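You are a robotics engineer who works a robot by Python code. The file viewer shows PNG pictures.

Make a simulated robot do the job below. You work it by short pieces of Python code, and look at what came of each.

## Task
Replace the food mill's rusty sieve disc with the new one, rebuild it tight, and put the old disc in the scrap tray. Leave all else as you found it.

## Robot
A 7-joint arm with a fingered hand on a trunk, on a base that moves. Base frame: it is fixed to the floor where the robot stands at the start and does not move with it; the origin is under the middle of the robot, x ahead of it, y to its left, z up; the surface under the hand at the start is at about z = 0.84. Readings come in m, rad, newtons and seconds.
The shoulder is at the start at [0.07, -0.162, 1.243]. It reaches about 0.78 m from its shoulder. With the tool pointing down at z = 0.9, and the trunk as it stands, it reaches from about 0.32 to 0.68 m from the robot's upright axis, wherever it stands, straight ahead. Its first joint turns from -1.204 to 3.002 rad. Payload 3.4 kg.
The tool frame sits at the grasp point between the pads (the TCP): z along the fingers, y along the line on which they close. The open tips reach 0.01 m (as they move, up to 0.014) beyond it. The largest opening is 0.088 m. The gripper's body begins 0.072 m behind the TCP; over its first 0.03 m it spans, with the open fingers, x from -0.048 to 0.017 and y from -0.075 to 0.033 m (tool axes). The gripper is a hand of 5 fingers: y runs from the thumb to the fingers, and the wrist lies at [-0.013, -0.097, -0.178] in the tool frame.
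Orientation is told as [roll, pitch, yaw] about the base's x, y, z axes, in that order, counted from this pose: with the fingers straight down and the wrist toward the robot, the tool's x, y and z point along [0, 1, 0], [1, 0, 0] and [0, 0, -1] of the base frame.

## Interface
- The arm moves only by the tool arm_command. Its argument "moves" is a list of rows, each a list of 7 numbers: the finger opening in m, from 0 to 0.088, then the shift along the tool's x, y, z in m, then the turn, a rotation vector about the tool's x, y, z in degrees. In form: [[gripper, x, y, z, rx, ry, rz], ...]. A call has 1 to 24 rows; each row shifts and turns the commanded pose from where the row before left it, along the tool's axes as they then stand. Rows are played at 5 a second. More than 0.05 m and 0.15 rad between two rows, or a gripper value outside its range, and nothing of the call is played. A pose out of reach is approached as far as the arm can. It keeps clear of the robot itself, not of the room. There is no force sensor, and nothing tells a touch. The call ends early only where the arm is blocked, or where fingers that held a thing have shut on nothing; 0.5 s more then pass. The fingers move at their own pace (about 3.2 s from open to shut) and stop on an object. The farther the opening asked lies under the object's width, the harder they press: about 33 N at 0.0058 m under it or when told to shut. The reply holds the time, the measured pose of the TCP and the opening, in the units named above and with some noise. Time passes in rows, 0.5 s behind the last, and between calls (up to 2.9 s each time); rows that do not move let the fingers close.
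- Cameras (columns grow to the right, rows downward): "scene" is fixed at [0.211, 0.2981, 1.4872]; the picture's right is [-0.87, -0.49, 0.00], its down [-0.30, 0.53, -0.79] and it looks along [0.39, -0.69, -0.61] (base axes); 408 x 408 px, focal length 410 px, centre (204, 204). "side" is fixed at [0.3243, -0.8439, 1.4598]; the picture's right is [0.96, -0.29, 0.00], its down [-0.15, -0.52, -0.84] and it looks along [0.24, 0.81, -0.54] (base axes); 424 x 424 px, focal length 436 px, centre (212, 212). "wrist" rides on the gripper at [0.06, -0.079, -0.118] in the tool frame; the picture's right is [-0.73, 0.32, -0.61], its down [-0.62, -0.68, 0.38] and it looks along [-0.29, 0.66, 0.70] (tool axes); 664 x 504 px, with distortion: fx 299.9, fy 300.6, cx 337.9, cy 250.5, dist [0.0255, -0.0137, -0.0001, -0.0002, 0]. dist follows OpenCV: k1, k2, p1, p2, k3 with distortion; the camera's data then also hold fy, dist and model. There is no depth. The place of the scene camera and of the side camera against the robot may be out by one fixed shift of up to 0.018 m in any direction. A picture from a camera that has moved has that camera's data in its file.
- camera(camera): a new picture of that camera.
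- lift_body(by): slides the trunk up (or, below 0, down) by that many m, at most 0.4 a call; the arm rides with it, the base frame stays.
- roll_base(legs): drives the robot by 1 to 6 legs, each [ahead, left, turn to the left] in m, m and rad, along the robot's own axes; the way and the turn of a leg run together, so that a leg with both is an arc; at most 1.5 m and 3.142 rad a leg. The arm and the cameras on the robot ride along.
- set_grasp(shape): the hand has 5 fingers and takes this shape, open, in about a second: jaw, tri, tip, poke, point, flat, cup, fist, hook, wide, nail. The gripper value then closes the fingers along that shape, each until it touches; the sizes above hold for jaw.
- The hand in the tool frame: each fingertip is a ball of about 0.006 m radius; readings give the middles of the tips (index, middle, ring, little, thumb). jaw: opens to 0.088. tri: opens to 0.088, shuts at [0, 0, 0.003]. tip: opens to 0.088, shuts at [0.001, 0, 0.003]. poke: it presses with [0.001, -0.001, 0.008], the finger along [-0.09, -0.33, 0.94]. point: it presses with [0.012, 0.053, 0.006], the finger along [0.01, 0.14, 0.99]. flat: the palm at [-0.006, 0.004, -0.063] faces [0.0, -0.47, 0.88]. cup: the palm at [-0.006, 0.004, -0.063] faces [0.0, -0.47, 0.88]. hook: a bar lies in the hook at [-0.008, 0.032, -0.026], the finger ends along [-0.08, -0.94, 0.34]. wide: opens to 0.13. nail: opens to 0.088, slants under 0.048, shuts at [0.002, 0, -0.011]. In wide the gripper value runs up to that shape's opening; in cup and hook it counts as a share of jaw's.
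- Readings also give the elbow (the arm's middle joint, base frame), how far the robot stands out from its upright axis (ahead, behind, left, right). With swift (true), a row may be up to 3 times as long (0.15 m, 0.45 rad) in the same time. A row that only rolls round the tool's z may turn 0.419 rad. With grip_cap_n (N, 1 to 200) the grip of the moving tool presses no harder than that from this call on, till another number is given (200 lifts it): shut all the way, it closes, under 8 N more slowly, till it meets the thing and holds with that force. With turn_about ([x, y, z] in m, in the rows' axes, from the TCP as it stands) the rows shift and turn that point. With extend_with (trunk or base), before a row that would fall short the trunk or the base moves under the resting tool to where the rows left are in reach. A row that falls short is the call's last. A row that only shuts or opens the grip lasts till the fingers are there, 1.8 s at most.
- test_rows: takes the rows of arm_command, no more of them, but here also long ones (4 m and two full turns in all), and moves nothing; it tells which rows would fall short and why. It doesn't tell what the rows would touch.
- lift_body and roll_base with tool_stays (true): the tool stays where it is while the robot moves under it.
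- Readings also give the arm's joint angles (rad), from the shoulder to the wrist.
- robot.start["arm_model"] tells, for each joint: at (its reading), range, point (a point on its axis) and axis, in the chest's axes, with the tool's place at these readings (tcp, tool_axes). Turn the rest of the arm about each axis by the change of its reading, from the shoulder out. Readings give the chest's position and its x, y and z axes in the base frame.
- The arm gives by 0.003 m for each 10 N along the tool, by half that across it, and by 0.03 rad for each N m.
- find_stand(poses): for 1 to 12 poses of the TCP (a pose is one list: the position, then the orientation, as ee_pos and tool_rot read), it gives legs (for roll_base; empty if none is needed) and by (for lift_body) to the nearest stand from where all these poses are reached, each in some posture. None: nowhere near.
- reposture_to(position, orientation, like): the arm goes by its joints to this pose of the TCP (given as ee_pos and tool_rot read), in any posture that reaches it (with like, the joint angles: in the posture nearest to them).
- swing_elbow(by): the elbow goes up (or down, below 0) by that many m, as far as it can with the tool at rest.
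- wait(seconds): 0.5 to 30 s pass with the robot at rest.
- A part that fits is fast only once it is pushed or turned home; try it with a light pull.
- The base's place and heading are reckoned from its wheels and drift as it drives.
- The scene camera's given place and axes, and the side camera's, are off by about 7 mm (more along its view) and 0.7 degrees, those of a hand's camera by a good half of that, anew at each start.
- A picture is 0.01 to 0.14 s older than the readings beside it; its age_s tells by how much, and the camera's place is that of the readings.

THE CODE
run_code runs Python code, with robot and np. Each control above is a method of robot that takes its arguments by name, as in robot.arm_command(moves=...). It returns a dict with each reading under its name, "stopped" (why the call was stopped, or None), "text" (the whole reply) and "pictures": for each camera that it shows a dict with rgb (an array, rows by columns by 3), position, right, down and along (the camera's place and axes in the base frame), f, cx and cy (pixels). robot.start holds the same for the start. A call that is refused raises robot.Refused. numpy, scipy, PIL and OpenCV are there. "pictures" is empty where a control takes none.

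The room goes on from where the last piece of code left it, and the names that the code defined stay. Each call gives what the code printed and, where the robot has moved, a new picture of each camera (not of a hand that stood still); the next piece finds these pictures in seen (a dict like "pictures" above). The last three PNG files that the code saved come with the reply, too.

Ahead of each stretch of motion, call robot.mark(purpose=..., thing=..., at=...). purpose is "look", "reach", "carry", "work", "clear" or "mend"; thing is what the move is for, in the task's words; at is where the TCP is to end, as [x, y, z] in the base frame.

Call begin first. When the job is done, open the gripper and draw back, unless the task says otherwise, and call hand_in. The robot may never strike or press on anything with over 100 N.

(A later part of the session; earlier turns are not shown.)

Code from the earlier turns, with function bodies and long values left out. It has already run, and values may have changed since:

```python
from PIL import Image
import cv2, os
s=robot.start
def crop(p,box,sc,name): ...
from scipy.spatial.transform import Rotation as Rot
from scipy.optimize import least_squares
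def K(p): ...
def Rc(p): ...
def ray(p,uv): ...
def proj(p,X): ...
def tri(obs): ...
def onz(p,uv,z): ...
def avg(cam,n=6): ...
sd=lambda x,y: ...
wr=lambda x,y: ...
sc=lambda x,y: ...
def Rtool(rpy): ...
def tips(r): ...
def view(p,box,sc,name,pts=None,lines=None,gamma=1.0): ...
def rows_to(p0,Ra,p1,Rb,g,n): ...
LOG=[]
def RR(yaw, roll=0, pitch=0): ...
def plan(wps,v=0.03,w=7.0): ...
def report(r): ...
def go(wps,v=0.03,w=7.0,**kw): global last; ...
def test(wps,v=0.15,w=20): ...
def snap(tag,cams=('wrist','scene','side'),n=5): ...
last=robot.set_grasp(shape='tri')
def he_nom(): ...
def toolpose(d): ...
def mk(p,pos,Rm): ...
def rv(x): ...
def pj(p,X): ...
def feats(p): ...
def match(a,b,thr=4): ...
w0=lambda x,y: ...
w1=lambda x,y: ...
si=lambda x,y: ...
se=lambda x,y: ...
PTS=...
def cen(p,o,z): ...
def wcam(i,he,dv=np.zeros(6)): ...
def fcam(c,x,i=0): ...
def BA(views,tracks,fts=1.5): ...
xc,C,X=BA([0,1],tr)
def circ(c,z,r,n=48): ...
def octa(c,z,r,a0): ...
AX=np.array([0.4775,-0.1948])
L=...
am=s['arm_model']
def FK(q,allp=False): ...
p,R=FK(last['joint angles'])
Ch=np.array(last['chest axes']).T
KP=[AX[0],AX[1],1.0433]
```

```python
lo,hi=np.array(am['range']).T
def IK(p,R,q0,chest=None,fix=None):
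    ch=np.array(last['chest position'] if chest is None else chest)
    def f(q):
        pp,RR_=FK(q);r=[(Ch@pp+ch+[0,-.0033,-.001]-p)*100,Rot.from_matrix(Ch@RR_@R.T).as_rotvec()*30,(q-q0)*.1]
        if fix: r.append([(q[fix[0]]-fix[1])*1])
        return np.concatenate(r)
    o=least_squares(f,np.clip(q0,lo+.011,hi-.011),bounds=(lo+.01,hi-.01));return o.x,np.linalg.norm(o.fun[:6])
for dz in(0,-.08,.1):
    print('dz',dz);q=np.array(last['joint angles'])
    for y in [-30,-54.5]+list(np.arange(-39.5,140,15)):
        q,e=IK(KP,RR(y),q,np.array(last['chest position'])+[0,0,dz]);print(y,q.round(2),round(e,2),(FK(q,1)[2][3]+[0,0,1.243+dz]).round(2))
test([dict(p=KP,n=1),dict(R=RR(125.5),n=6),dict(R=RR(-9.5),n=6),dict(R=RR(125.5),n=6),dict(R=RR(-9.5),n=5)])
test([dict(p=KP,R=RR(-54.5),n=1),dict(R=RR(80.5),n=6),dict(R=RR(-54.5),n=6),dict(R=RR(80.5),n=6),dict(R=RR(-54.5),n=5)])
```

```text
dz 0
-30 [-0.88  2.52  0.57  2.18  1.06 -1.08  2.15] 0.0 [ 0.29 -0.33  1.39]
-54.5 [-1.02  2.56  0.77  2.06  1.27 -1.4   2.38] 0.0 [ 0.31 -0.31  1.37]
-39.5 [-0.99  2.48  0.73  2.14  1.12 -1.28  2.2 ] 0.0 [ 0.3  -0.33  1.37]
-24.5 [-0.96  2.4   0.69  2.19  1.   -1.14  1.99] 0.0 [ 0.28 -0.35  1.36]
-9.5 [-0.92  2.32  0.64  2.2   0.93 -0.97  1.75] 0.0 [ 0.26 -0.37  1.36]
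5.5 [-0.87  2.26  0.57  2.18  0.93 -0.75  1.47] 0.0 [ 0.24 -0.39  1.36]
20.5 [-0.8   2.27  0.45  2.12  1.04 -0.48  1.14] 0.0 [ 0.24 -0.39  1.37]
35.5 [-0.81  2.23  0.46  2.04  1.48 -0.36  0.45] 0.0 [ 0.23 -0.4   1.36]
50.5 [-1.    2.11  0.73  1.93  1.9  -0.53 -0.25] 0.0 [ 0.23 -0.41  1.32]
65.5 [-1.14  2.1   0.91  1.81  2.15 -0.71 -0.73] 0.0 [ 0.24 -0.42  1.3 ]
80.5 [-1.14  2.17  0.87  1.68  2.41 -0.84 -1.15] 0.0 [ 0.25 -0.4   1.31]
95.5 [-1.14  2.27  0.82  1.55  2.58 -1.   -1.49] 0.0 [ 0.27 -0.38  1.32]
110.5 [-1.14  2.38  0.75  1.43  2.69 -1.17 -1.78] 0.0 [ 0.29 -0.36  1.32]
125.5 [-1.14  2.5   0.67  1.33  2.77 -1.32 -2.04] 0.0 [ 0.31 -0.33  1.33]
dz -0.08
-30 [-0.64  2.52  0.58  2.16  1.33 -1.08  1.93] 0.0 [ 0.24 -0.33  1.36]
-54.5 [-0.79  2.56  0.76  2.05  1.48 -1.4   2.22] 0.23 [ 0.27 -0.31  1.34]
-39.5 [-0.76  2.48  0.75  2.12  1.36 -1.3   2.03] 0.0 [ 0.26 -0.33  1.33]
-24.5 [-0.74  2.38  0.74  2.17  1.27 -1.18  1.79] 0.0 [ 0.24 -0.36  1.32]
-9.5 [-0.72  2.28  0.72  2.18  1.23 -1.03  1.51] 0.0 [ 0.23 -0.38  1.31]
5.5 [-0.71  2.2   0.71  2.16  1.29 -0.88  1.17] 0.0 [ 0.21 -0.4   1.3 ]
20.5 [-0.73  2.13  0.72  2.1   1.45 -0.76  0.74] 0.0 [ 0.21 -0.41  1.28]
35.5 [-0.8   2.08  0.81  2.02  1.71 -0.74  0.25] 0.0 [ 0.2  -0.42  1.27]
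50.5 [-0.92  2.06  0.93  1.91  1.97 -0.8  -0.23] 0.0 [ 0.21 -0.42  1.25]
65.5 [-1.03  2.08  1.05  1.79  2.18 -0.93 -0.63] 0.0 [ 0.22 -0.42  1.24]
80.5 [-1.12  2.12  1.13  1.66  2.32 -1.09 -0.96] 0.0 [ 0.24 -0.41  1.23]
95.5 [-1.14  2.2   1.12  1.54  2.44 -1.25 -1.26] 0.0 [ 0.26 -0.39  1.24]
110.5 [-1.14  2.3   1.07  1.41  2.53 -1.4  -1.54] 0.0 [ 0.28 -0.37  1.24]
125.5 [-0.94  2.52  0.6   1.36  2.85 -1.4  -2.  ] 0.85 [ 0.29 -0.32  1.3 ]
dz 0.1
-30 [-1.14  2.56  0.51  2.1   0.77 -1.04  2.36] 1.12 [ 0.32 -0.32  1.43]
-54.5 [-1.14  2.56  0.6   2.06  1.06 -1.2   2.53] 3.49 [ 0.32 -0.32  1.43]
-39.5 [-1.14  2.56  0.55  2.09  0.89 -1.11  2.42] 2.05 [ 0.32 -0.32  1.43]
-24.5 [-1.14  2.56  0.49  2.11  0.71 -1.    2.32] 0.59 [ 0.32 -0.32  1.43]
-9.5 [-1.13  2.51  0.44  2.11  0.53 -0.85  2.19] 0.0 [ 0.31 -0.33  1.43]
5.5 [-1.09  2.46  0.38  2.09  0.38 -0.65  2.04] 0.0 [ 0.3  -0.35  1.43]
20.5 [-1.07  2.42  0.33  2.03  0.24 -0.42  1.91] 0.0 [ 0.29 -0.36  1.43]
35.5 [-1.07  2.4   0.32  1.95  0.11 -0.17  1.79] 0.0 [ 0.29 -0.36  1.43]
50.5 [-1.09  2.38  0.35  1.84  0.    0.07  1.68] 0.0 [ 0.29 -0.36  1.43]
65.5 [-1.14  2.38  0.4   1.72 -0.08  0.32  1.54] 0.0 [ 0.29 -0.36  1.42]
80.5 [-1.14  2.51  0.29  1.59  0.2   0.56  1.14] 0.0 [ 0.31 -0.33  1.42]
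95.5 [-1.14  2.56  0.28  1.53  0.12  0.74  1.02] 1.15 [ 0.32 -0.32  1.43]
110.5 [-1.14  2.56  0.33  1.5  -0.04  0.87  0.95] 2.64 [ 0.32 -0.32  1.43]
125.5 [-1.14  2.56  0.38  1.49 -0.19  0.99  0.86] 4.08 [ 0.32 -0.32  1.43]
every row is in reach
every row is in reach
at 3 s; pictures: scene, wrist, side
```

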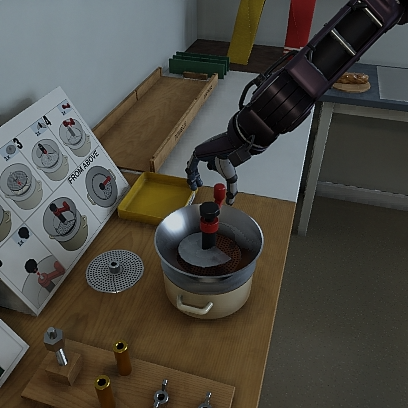

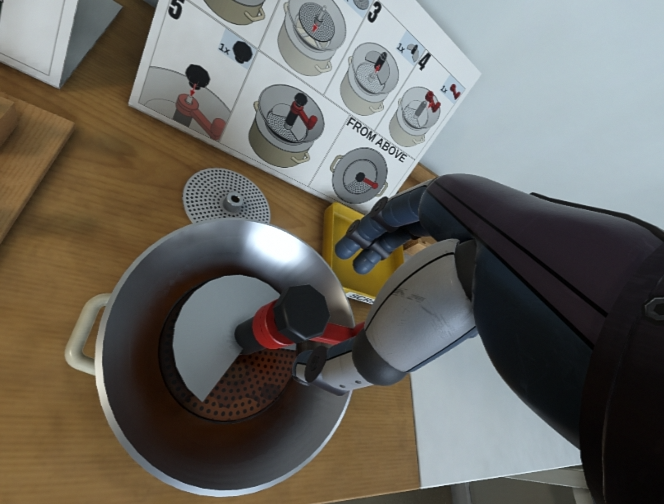

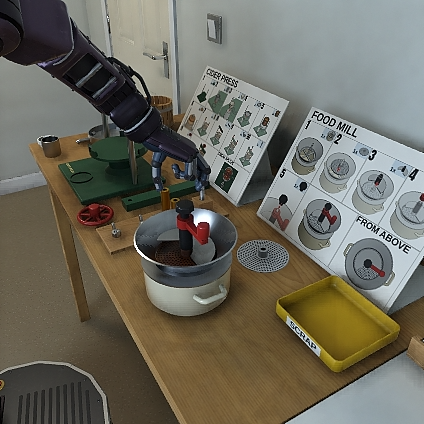

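```python
robot.mark(purpose='reach',thing="food mill's black knob",at=KP)
go([dict(p=[AX[0]+.0005,AX[1],1.062],g=.05,n=1),dict(p=[AX[0]+.0005,AX[1],1.0435],g=.046,n=2)])
d=snap('atknob')
def cams(i=-1):
    i=i%len(LOG);o={'wrist':wcam(i,xc[:6])}
    if 'side' in LOG[i]: o['side']=fcam('side',xc[6:12],i)
    if 'scene' in LOG[i]: o['scene']=fcam('scene',xc[12:18],i)
    return o
def look(Xc,lines=None,pts=None,i=-1,hw=(80,45,45),gamma=.6,name='a.png',px=700):
    c=cams(i);ims=[]
    for k,h in zip(('wrist','side','scene'),hw):
        if k not in c or not h: continue
        u,v=pj(c[k],np.array(Xc,float))[0].round().astype(int)
        ims.append(view(c[k],(u-h,v-h,u+h,v+h),px/2/h,None,pts,lines,gamma))
    im=Image.new('RGB',(px*len(ims),px))
    for j,m in enumerate(ims): im.paste(m,(px*j,0))
    im.save(name)
look([*AX,1.04],pts=tips(last),px=600)
```

```text
t 4.2 pos [0.4778, -0.1927, 1.0454] rpy [-0.1  0.3 -9.7] w 0.0455 err mm [-0.2  2.1  1.9] deg [-0.01  0.29 -0.18] stop None q [-0.869, 2.363, 0.576, 2.206, 0.932, -0.923, 1.791] chest [0.0004, -0.0024, 1.2433]
at 4 s; pictures: scene, wrist, side, a.png
```

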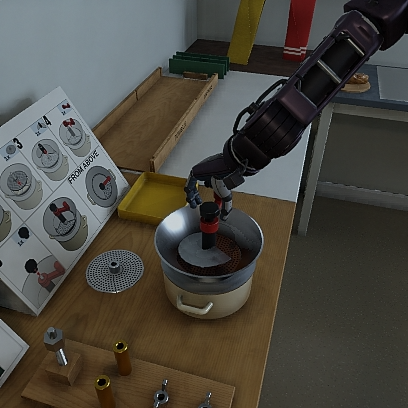

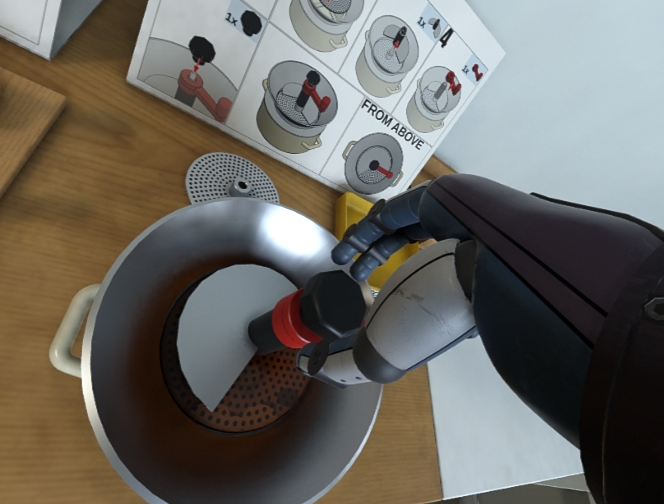

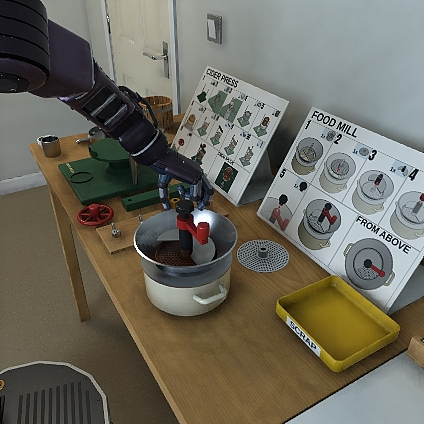

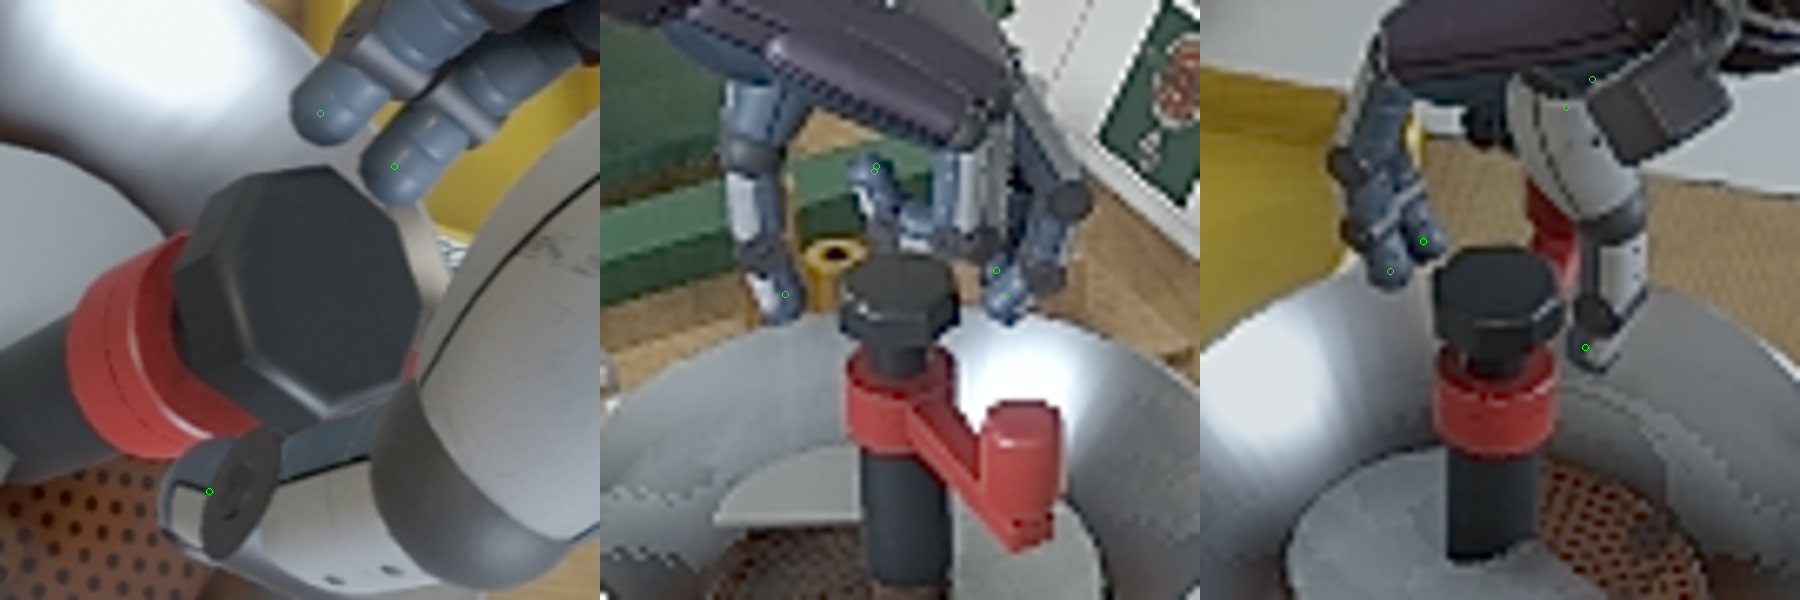

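```python
go([dict(g=.038,n=1)])
d=snap('atknob2');print(last['fingertips'],toolpose(d)[0])
look([*AX,1.04],pts=tips(last),lines=L[:2],px=600)
```

```text
t 5.1 pos [0.4782, -0.1927, 1.0455] rpy [-0.1  0.3 -9.7] w 0.0372 err mm [0.2 2.1 2. ] deg [-0.01  0.29 -0.18] stop None q [-0.869, 2.363, 0.576, 2.206, 0.932, -0.923, 1.791] chest [0.0007, -0.0024, 1.2434]
[[0.007, 0.0252, 0.0035], [-0.0074, 0.025, 0.003], [-0.0215, -0.0052, -0.0465], [-0.0307, -0.0067, -0.0512], [-0.0001, -0.0266, 0.003]] [ 0.47735356 -0.19298566  1.04538389]
at 5 s; pictures: scene, wrist, side, a.png
```

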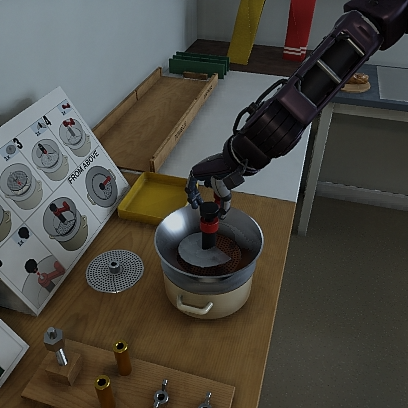

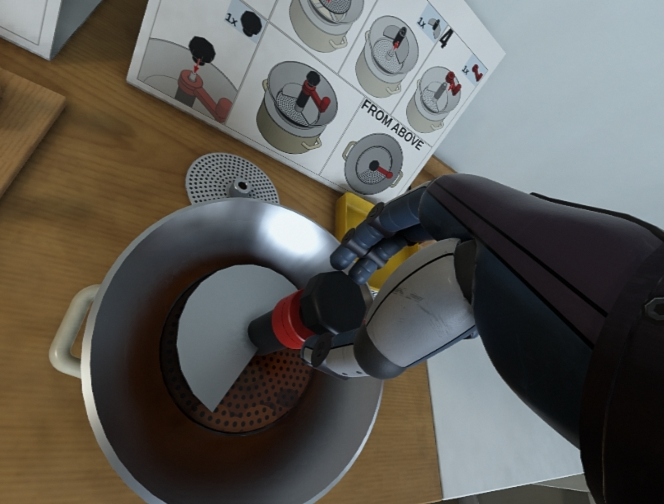

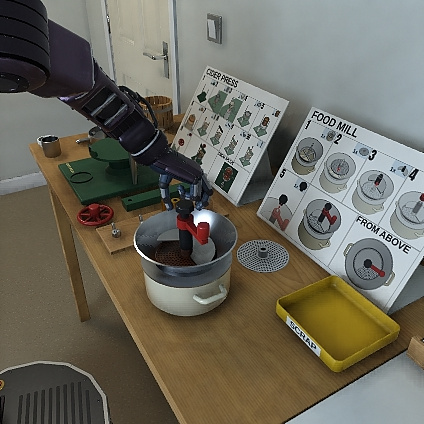

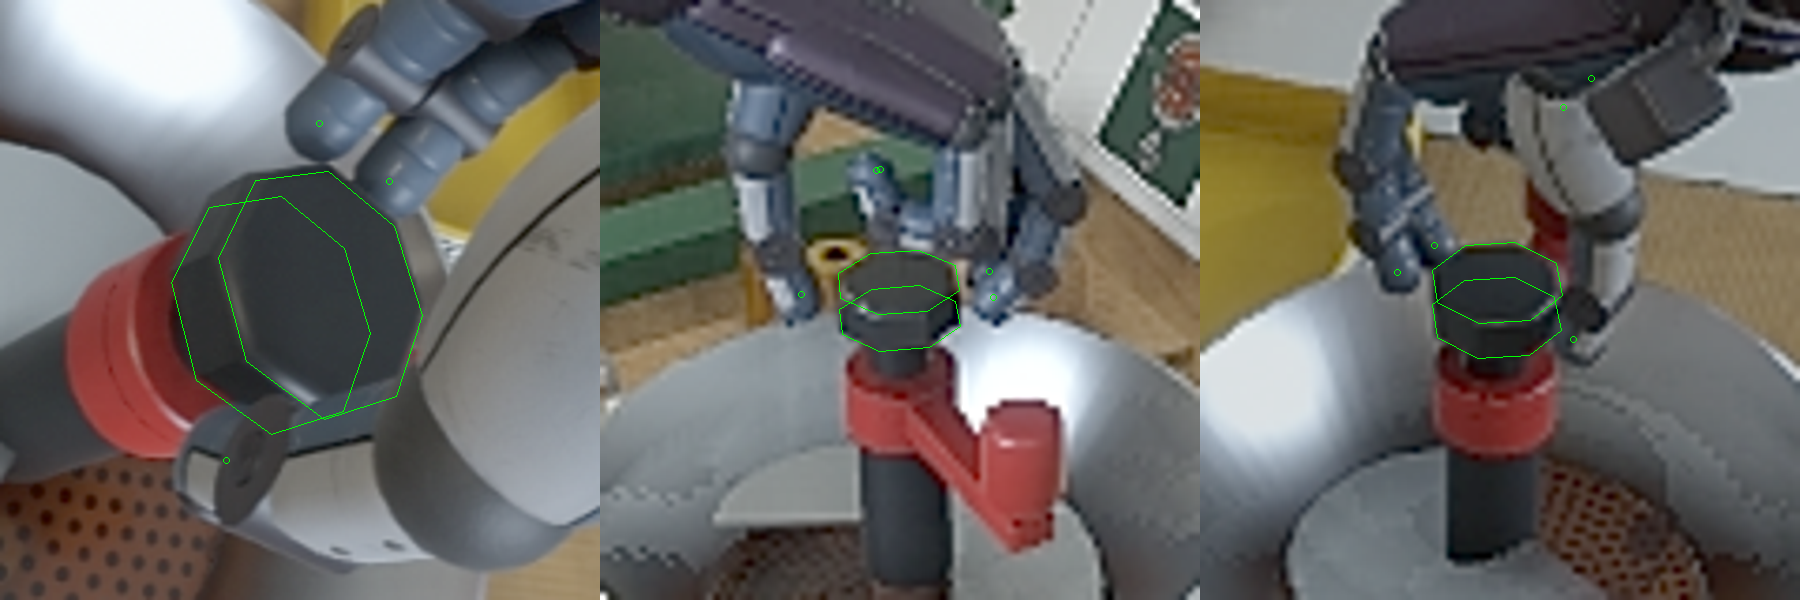

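```python
go([dict(d=[0.0003,-.0018,-.002],g=.034,n=1),dict(g=0.02,n=1),dict(n=1)])
d=snap('gripknob');print(last['fingertips'],toolpose(d)[0])
look([*AX,1.04],pts=tips(last),lines=L[:2],px=600)
```

```text
t 6.7 pos [0.4751, -0.1934, 1.043] rpy [ 0.   0.3 -9.6] w 0.0235 err mm [-3.2  3.2  1.5] deg [ 0.05  0.28 -0.07] stop None q [-0.873, 2.358, 0.572, 2.204, 0.927, -0.918, 1.789] chest [0.0001, -0.0005, 1.242]
[[0.0085, 0.019, 0.0033], [-0.0087, 0.0188, 0.0029], [-0.0213, -0.0061, -0.0521], [-0.0304, -0.0066, -0.0574], [-0.0004, -0.0193, 0.0025]] [ 0.47541891 -0.19394017  1.04314992]
at 7 s; pictures: scene, wrist, side, a.png
```

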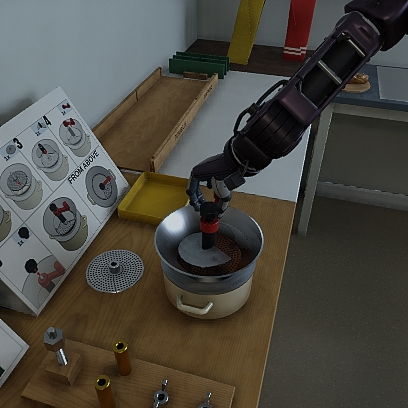

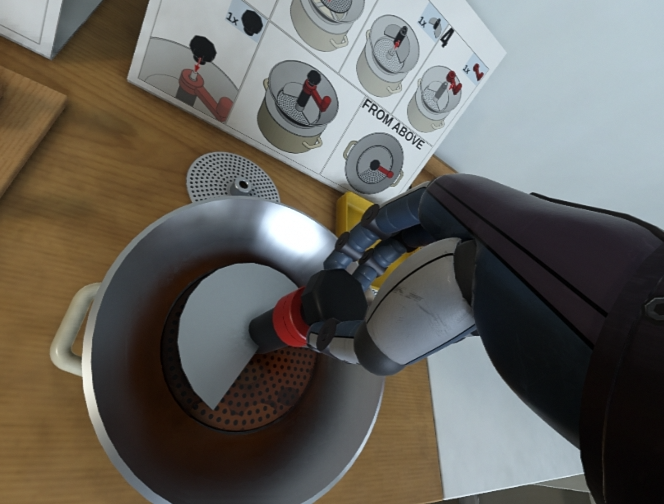

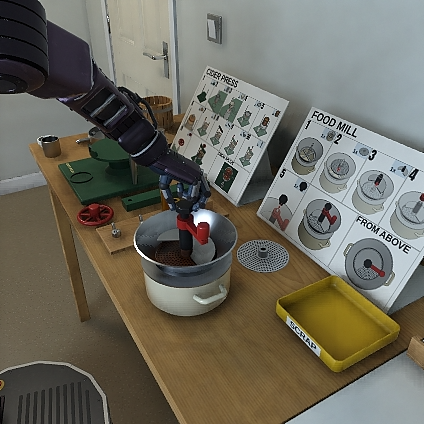

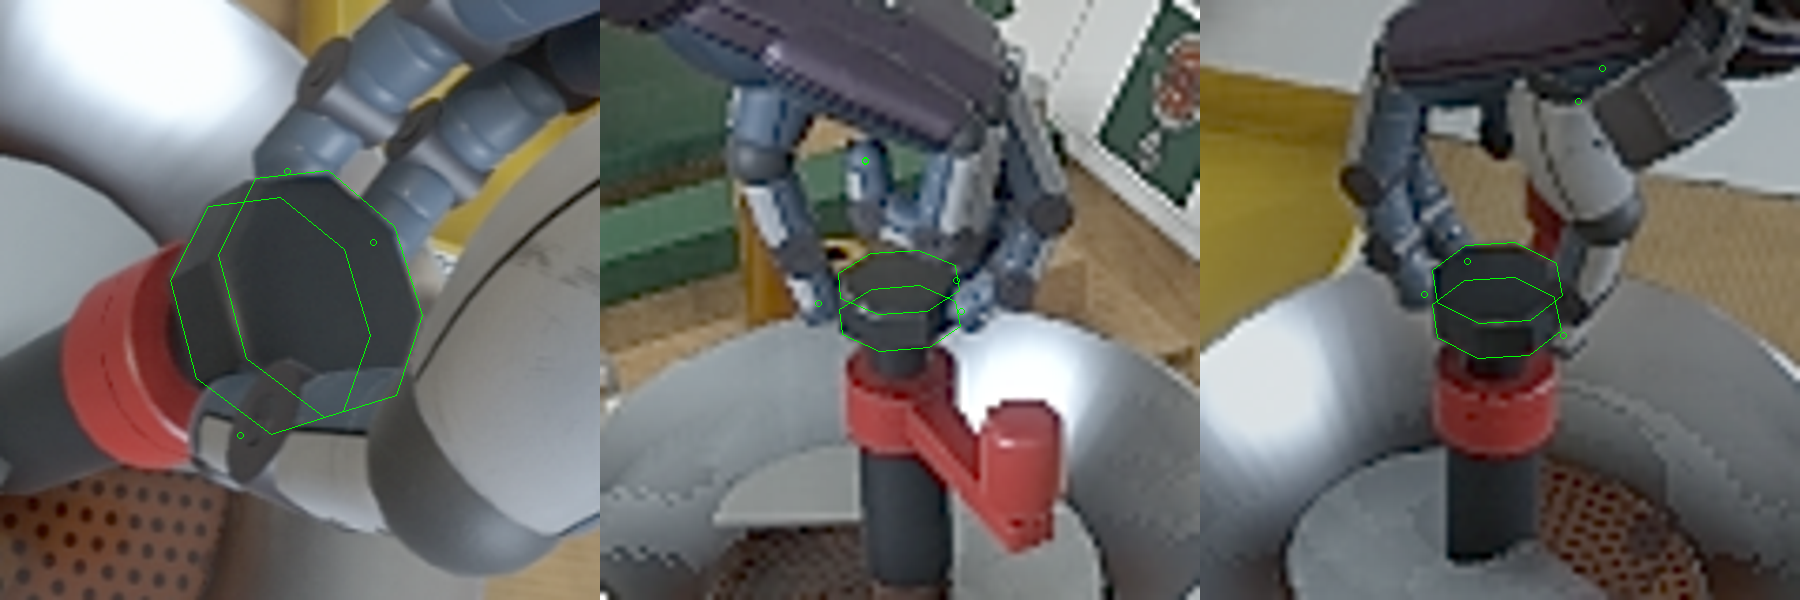

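```python
print(last['text'])
print({k:(v['age_s'],v['position']) for k,v in seen.items()})
c=cams()
view(c['wrist'],(270,215,410,385),6.5,'a.png',tips(last),gamma=.5)
view(c['side'],(160,175,210,225),20,'b.png',tips(last),gamma=.6)
view(c['scene'],(180,180,235,235),18,'c.png',tips(last),gamma=.5)
```

```text
time: 6.7
ee_pos: [0.4751, -0.1934, 1.043]
tool_rot: [0.0, 0.005, -0.167]
width: 0.0235
shape: tri
fingertips: [[0.0085, 0.019, 0.0033], [-0.0087, 0.0188, 0.0029], [-0.0213, -0.0061, -0.0521], [-0.0304, -0.0066, -0.0574], [-0.0004, -0.0193, 0.0025]]
joint angles: [-0.873, 2.358, 0.572, 2.204, 0.927, -0.918, 1.789]
elbow: [0.2601, -0.3676, 1.3742]
joints allow a turn about the tool's z of: [0.698, -0.873]
trunk travel left (down, up): [-0.729, 0.211]
robot x, y, heading: [0.0014, -0.0002, 0.005]
stands out: [0.527, 0.261, 0.261, 0.444]
chest position: [0.0001, -0.0005, 1.242]
chest axes: [[1.0, 0.0001, 0.0001], [-0.0001, 1.0, 0.0009], [-0.0001, -0.0009, 1.0]]
{'scene': (0.02, array([0.211 , 0.2981, 1.4872])), 'wrist': (0.046, array([ 0.4086, -0.1226,  1.1622])), 'side': (0.044, array([ 0.3243, -0.8439,  1.4598]))}
at 7 s; pictures: a.png, b.png, c.png
```

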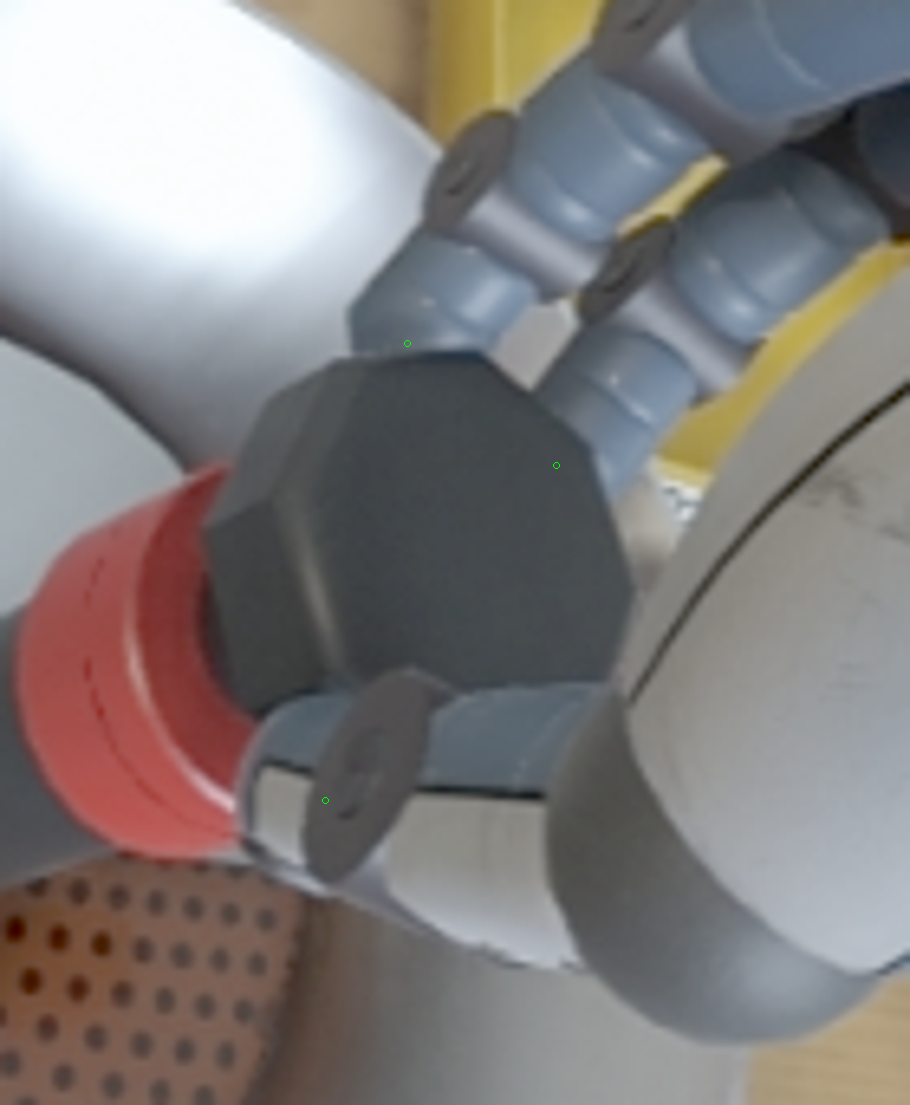

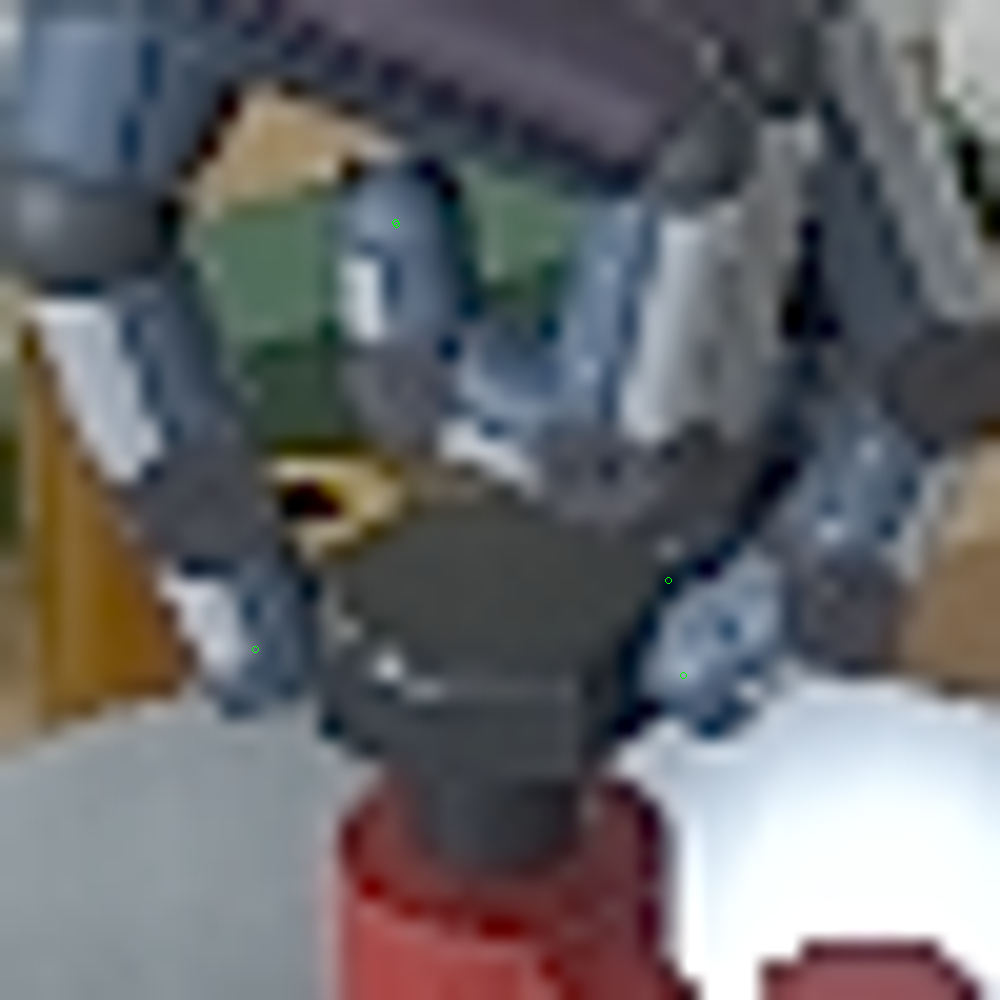

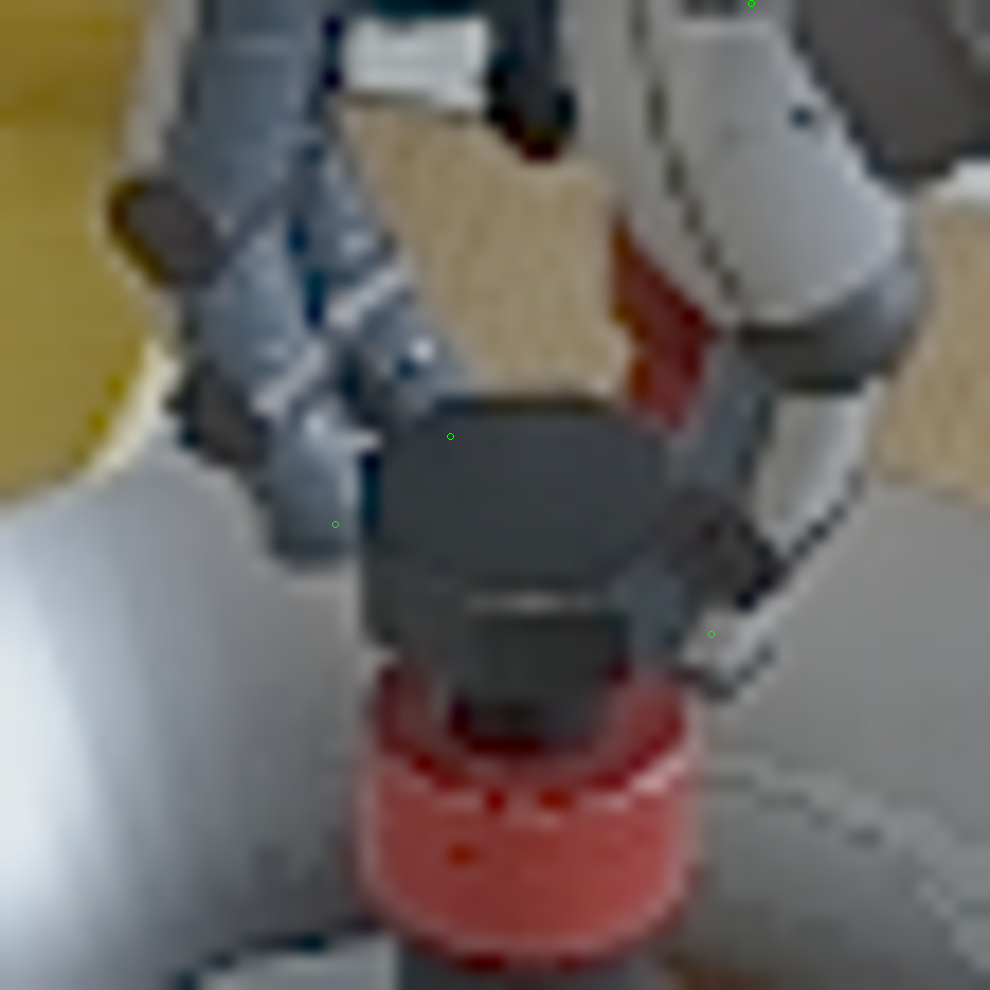

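```python
for d in LOG:
    r=d['r'];p,R=FK(r['joint angles']);Cx=np.array(r['chest axes']).T
    print(d['tag'],p.round(4),((Cx@p+r['chest position']-r['ee_pos'])*1000).round(1),((p-d['cmd']['p'])*1000).round(1),((toolpose(d)[0]-d['cmd']['p'])*1000).round(1))
def tracks_for(views,pairs=None):
    F={i:feats(LOG[i]['wrist']) for i in views};par={}
    def find(a):
        while par.setdefault(a,a)!=a: a=par[a]
        return a
    CW={i:wcam(i,xc[:6]) for i in views}
    for ia,a in enumerate(views):
        for b in views[ia+1:]:
            ka,da=F[a];kb,db=F[b]
            for m,n in cv2.BFMatcher().knnMatch(da,db,k=2):
                if m.distance<.68*n.distance: par[find((a,m.queryIdx))]=find((b,m.trainIdx))
    G={}
    for k in list(par): G.setdefault(find(k),[]).append(k)
    out=[]
    for g in G.values():
        if len({i for i,_ in g})<len(g) or len(g)<2: continue
        ps=np.array([CW[i]['position'] for i,_ in g])
        if np.linalg.norm(np.ptp(ps,axis=0))<.03: continue
        t=[(i,F[i][0][j]) for i,j in g];Xp,e=tri([(CW[i],u) for i,u in t])
        if np.abs(e).max()<4 and .8<Xp[2]<1.3 and np.hypot(*(Xp[:2]-AX))>.11: out.append(t)
    return out
V=[0,1,2,3,4];tr=tracks_for(V);x2,C2,X2=BA(V,tr)
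for i in V: print(C2[i]['tp'].round(4))
```

```text
start [ 0.4547 -0.301  -0.1329] [-0.6  3.   1.5] [-1.1000e+00  5.1000e+00 -1.2415e+03] [-0.4  0.1  0.2]
overknob [ 0.4687 -0.1857 -0.1574] [0.  3.3 1.2] [   -1.3     5.3 -1242.4] [-0.3 -0.1 -0.9]
atknob [ 0.4758 -0.1889 -0.1969] [-1.7  1.7  0.4] [   -2.2     5.9 -1240.4] [-1.   1.8  1.8]
atknob2 [ 0.4758 -0.1889 -0.1969] [-1.8  1.7  0.3] [   -2.2     5.9 -1240.4] [-0.6  1.8  1.9]
gripknob [ 0.4755 -0.1905 -0.1992] [ 0.6  2.6 -0.3] [   -2.8     6.1 -1240.7] [-2.9  2.7  1.6]
rms 0.54 297
[[ -0.1  -2.9   3.   -0.    0.6  -1.4]
 [  3.7  -8.1  -1.2  -0.9  -2.5  -4.9]
 [  8.  -13.   -5.8   5.2  10.9   2.2]
 [ -0.    0.   -0.1   0.4  -0.   -0.4]
 [  0.    0.4   0.5   0.4  -0.3   0.1]
 [ -0.2  -0.2  -0.3  -0.5   0.9   0.1]
 [ -0.3  -0.3  -0.1  -0.4   1.    0.7]
 [  0.6   0.1   0.1   0.1  -1.8  -0.4]]
sd [0.8 0.9 0.8 3.5 3.3 3.1]
a [ 0.765  -0.0218  0.9087] [(-0.2, 0.1), (0.2, -0.0), (0.2, -0.2), (0.1, 0.2)]
b [ 0.7993 -0.0502  0.9552] [(-0.1, 0.3), (-0.1, -0.4), (0.1, 0.2), (0.1, -0.2)]
c [ 0.825  -0.2925  0.9036] [(0.0, -0.1), (0.0, -0.3), (-0.1, 0.3), (0.2, -0.0)]
d [ 0.8159 -0.1388  0.9491] [(0.1, 0.3), (0.1, -0.1), (0.1, -0.3), (0.1, 0.4)]
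e [ 0.9605 -0.3469  1.1076] [(0.1, -0.2), (-0.1, 0.3), (-0.0, -0.0)]
f [0.7176 0.0264 0.8455] [(-0.1, 0.3), (0.3, 0.1), (-0.3, -0.0), (-0.3, -0.1)]
newhub [ 0.6674 -0.1363  0.8607] [(0.1, 0.1), (0.0, -0.1), (-0.0, 0.1)]
bladec [ 0.4243 -0.1787  0.965 ] [(-0.2, -0.0), (-0.2, 0.0), (-0.0, 0.4), (-0.1, -0.6)]
handle [ 0.4933 -0.2618  1.0421] [(0.2, 0.1), (-0.1, -0.3), (-0.1, 0.4)]
knob [ 0.4775 -0.1946  1.0461] [(-0.1, -0.0), (0.1, -0.1), (-0.2, 0.2), (-0.1, 0.0)]
[ 0.4554 -0.306   1.1087]
[ 0.4697 -0.1906  1.0845]
[ 0.4767 -0.1932  1.045 ]
[ 0.477  -0.1933  1.0453]
[ 0.476  -0.1939  1.0432]
at 7 s; pictures: none, as the robot has not moved
```

```python
xc=x2.copy();AX=np.array([0.4775,-0.1946])
kc=np.array([-0.0003,0.0013,0])
def onax(yaw,z,off=(0,0),k=None,**kw):
    R=RR(yaw);k=kc if k is None else k
    return dict(p=np.array([AX[0]+off[0],AX[1]+off[1],z])-R@k,R=R,**kw)
def arc(y0,y1,z0,z1,o0,o1,g,step=8.4,k=None):
    n=int(np.ceil(abs(y1-y0)/step));o0=np.array(o0);o1=np.array(o1)
    return [onax(y0+(y1-y0)*t,z0+(z1-z0)*t,o0+(o1-o0)*t,k,g=g,n=1) for t in np.arange(1,n+1)/n]
robot.mark(purpose='work',thing="food mill's black knob (unscrew)",at=[*AX,1.044])
go(arc(-9.5,48,1.0415,1.0425,(.0015,-.002),(.0005,-.0007),0.012))
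d=snap('turn1a');print(last['fingertips'],toolpose(d)[0])
L=[octa(AX,1.046,.0173,13+57.5),circ(AX,1.021,.016),circ(AX,1.001,.016),circ(AX,.98,.098)]
look([*AX,1.03],pts=tips(last),lines=L,px=600,hw=(100,60,60))
```

```text
t 8.8 pos [0.474, -0.1932, 1.043] rpy [-0.2 -0.1 48. ] w 0.0208 err mm [-2.9  2.9  0.5] deg [-0.11 -0.21  0.01] stop None q [-0.707, 2.557, 0.087, 1.96, 0.552, 0.206, 1.375] chest [-0.0001, -0.0015, 1.2446]
[[0.0101, 0.016, 0.0028], [-0.007, 0.0207, 0.0023], [-0.0203, -0.0036, -0.0549], [-0.0309, -0.0052, -0.0587], [-0.0045, -0.0201, 0.0013]] [ 0.47446349 -0.19397146  1.04363037]
at 9 s; pictures: scene, wrist, side, a.png
```

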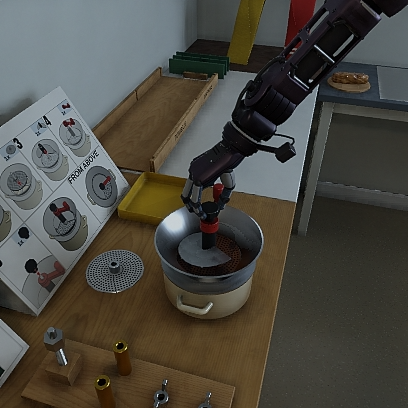

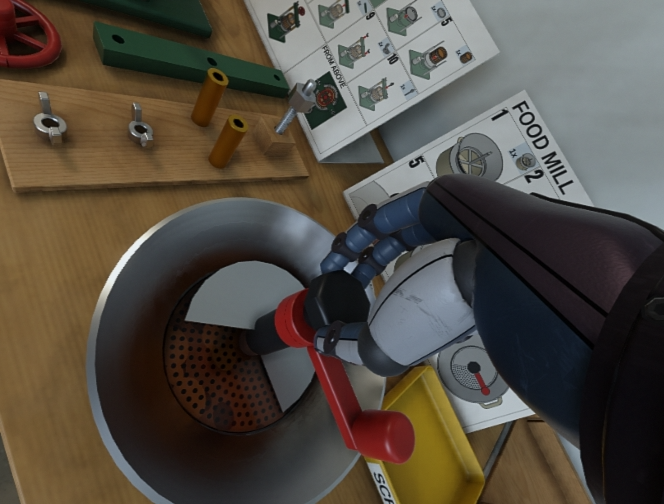

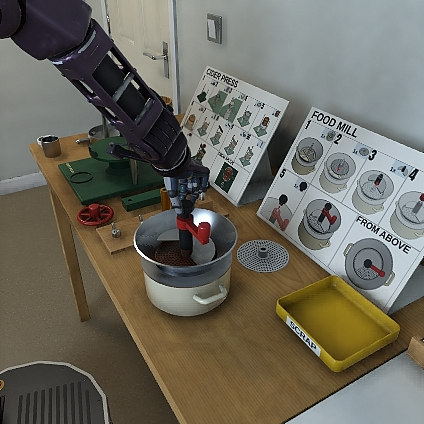

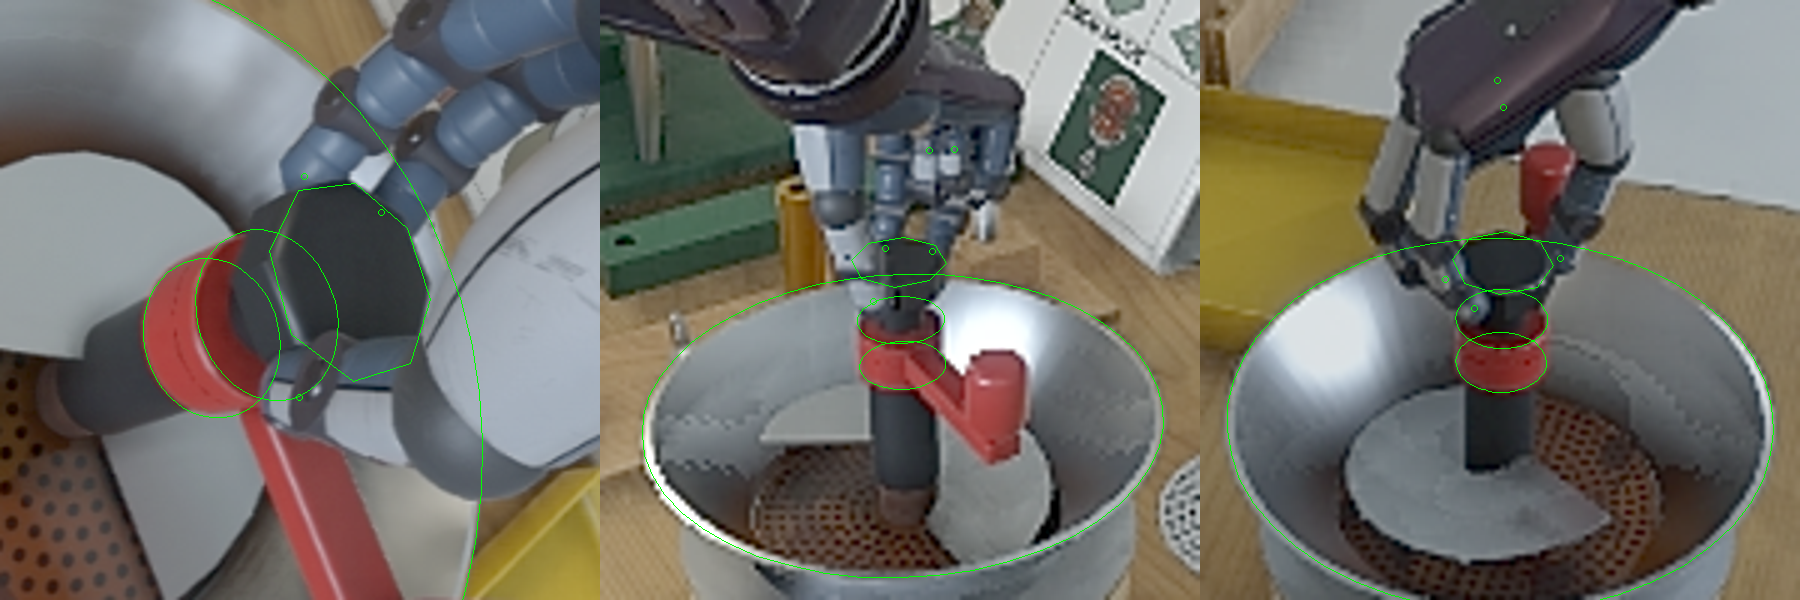

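```python
print(last['text'])
test(arc(48,125,1.0425,1.043,(0,0),(0,0),.012))
V=[0,1,2,4,5];tr=tracks_for(V);print(sum(any(i==5 for i,_ in t) for t in tr));x2,C2,X2=BA(V,tr)
view(C2[5],(240,215,430,385),6,'a.png',tips(last),lines=L,gamma=.5)
```

```text
time: 8.8
ee_pos: [0.474, -0.1932, 1.043]
tool_rot: [-0.004, -0.001, 0.838]
width: 0.0208
shape: tri
fingertips: [[0.0101, 0.016, 0.0028], [-0.007, 0.0207, 0.0023], [-0.0203, -0.0036, -0.0549], [-0.0309, -0.0052, -0.0587], [-0.0045, -0.0201, 0.0013]]
joint angles: [-0.707, 2.557, 0.087, 1.96, 0.552, 0.206, 1.375]
elbow: [0.2574, -0.3292, 1.424]
joints allow a turn about the tool's z of: [1.745, -1.396]
trunk travel left (down, up): [-0.729, 0.211]
robot x, y, heading: [0.0013, -0.0002, 0.005]
stands out: [0.526, 0.261, 0.261, 0.402]
chest position: [-0.0001, -0.0015, 1.2446]
chest axes: [[1.0, 0.0, 0.0007], [0.0, 1.0, 0.0014], [-0.0007, -0.0014, 1.0]]
every row is in reach
9
rms 0.54 283
[[  0.3  -2.8   2.4   2.5   1.9   0.4]
 [  4.3  -7.9  -3.    1.7  -0.3  -5.5]
 [  9.5 -13.7  -5.2   6.3  12.7   1.2]
 [ -0.    0.   -0.2   0.7   0.2  -0.2]
 [  0.    0.3   0.4   0.   -0.1   0.4]
 [ -0.3  -0.3  -0.3  -0.6   1.    0.2]
 [  0.5   0.1   0.1   0.   -1.6  -0.5]
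 [ -0.2  -0.1  -0.   -0.6   0.3   0.2]]
sd [0.7 0.8 0.7 2.2 1.9 2.9]
a [ 0.7641 -0.0218  0.909 ] [(-0.2, 0.1), (0.2, -0.0), (0.2, -0.2), (0.1, 0.2)]
b [ 0.7985 -0.0503  0.9553] [(-0.2, 0.3), (-0.1, -0.4), (0.1, 0.2), (0.1, -0.2)]
c [ 0.8237 -0.2922  0.9033] [(0.0, -0.2), (0.0, -0.3), (-0.1, 0.3), (0.2, 0.0)]
d [ 0.8149 -0.1388  0.949 ] [(0.1, 0.3), (0.1, -0.1), (0.1, -0.3), (0.1, 0.4)]
e [ 0.9597 -0.3472  1.1065] [(0.1, -0.3), (-0.1, 0.3), (-0.0, -0.0)]
f [0.7167 0.0265 0.8462] [(-0.1, 0.3), (0.3, 0.1), (-0.3, -0.0), (-0.3, -0.1)]
newhub [ 0.6664 -0.1359  0.8611] [(0.1, 0.0), (0.0, -0.1), (-0.0, 0.1)]
bladec [ 0.4238 -0.178   0.9656] [(-0.0, -0.0), (-0.2, 0.0), (-0.1, 0.3), (-0.1, -0.5)]
handle [ 0.4931 -0.2613  1.0422] [(0.2, 0.1), (-0.1, -0.3), (-0.1, 0.4)]
knob [ 0.4773 -0.1942  1.0465] [(-0.1, 0.1), (0.1, -0.1), (-0.3, 0.1), (-0.1, 0.0)]
at 9 s; pictures: scene, wrist, side, a.png
```

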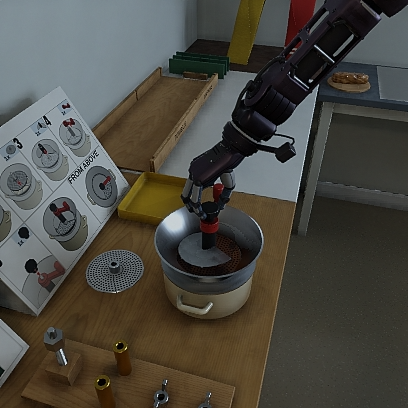

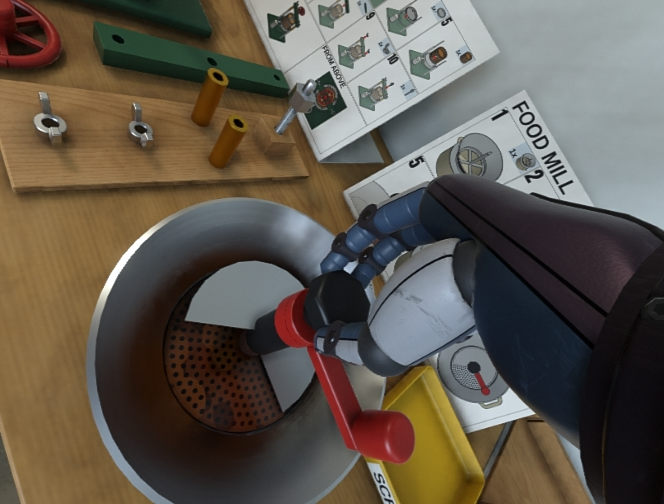

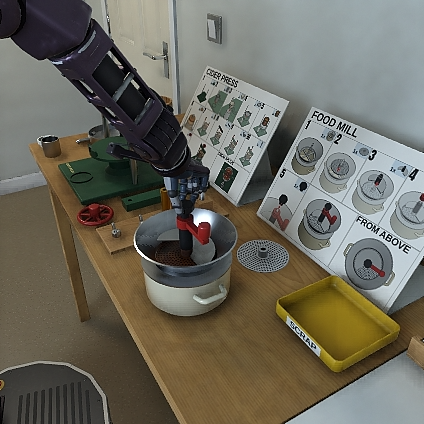

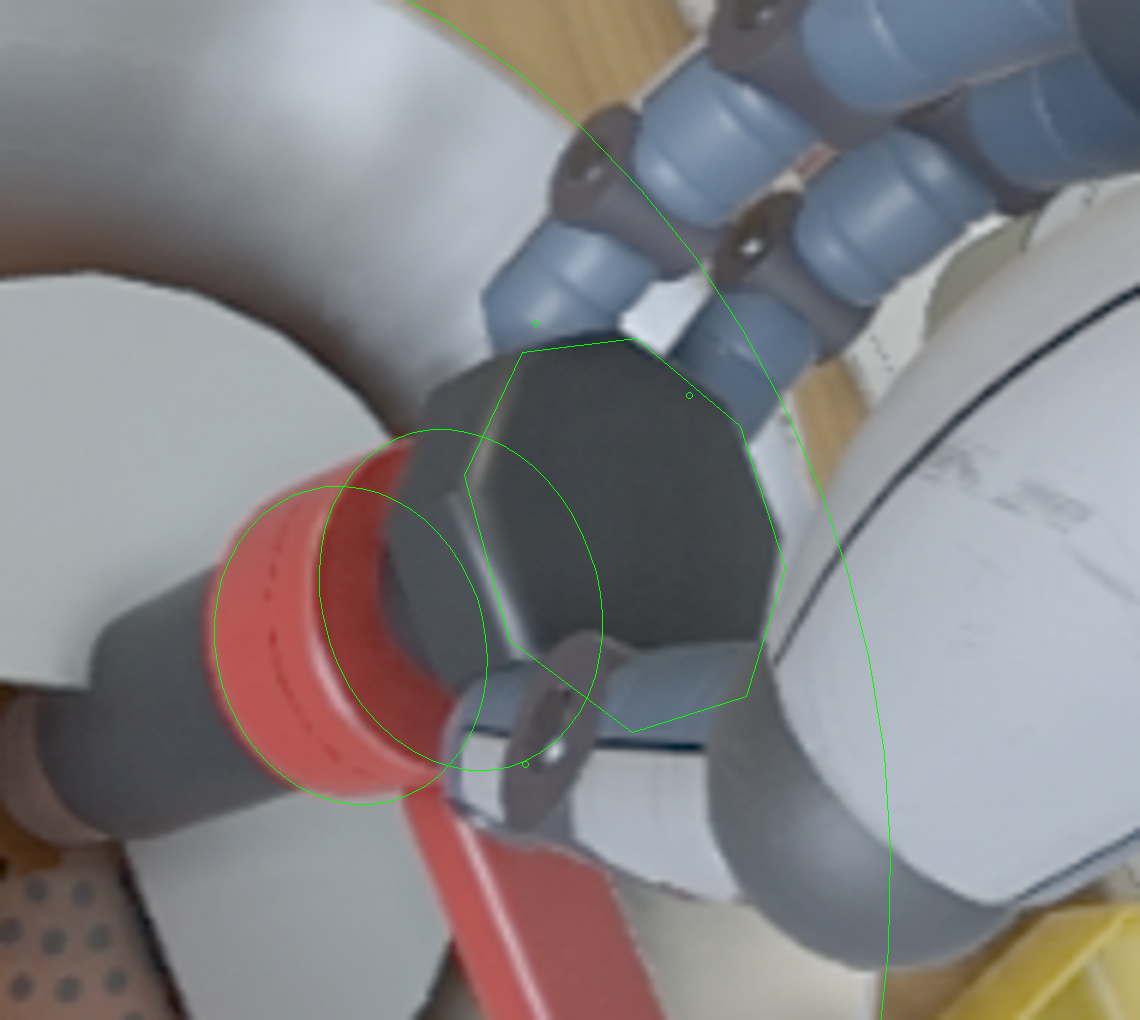

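```python
xc=x2.copy();AX=np.array([0.4773,-0.1942])
go(arc(48,64,1.0425,1.0425,(.0007,-.0011),(.0022,-.002),0.012)+arc(64,114,1.0425,1.0435,(.0022,-.002),(.0018,-.0015),0.012))
d=snap('turn1b');print(last['fingertips'],toolpose(d)[0])
def knobL(a,z=1.0465): return [octa(AX,z,.0173,a),circ(AX,1.0213,.0163),circ(AX,1.0013,.0163),circ(AX,.98,.098)]
look([*AX,1.03],pts=tips(last),lines=knobL(13+123.5-5),px=700,hw=(80,40,40))
```

```text
t 10.9 pos [0.476, -0.1973, 1.0436] rpy [  0.2  -0.2 113.8] w 0.0223 err mm [-3.4 -0.3  0.1] deg [ 0.06  0.28 -0.21] stop None q [-1.033, 2.529, 0.459, 1.408, -0.18, 1.157, 1.124] chest [-0.0015, -0.0041, 1.2434]
[[0.0067, 0.0191, 0.0029], [-0.0079, 0.0204, 0.0032], [-0.0203, -0.0036, -0.0549], [-0.0309, -0.0052, -0.0587], [-0.001, -0.0199, 0.0019]] [ 0.4756268  -0.19809384  1.04405145]
at 11 s; pictures: scene, wrist, side
```

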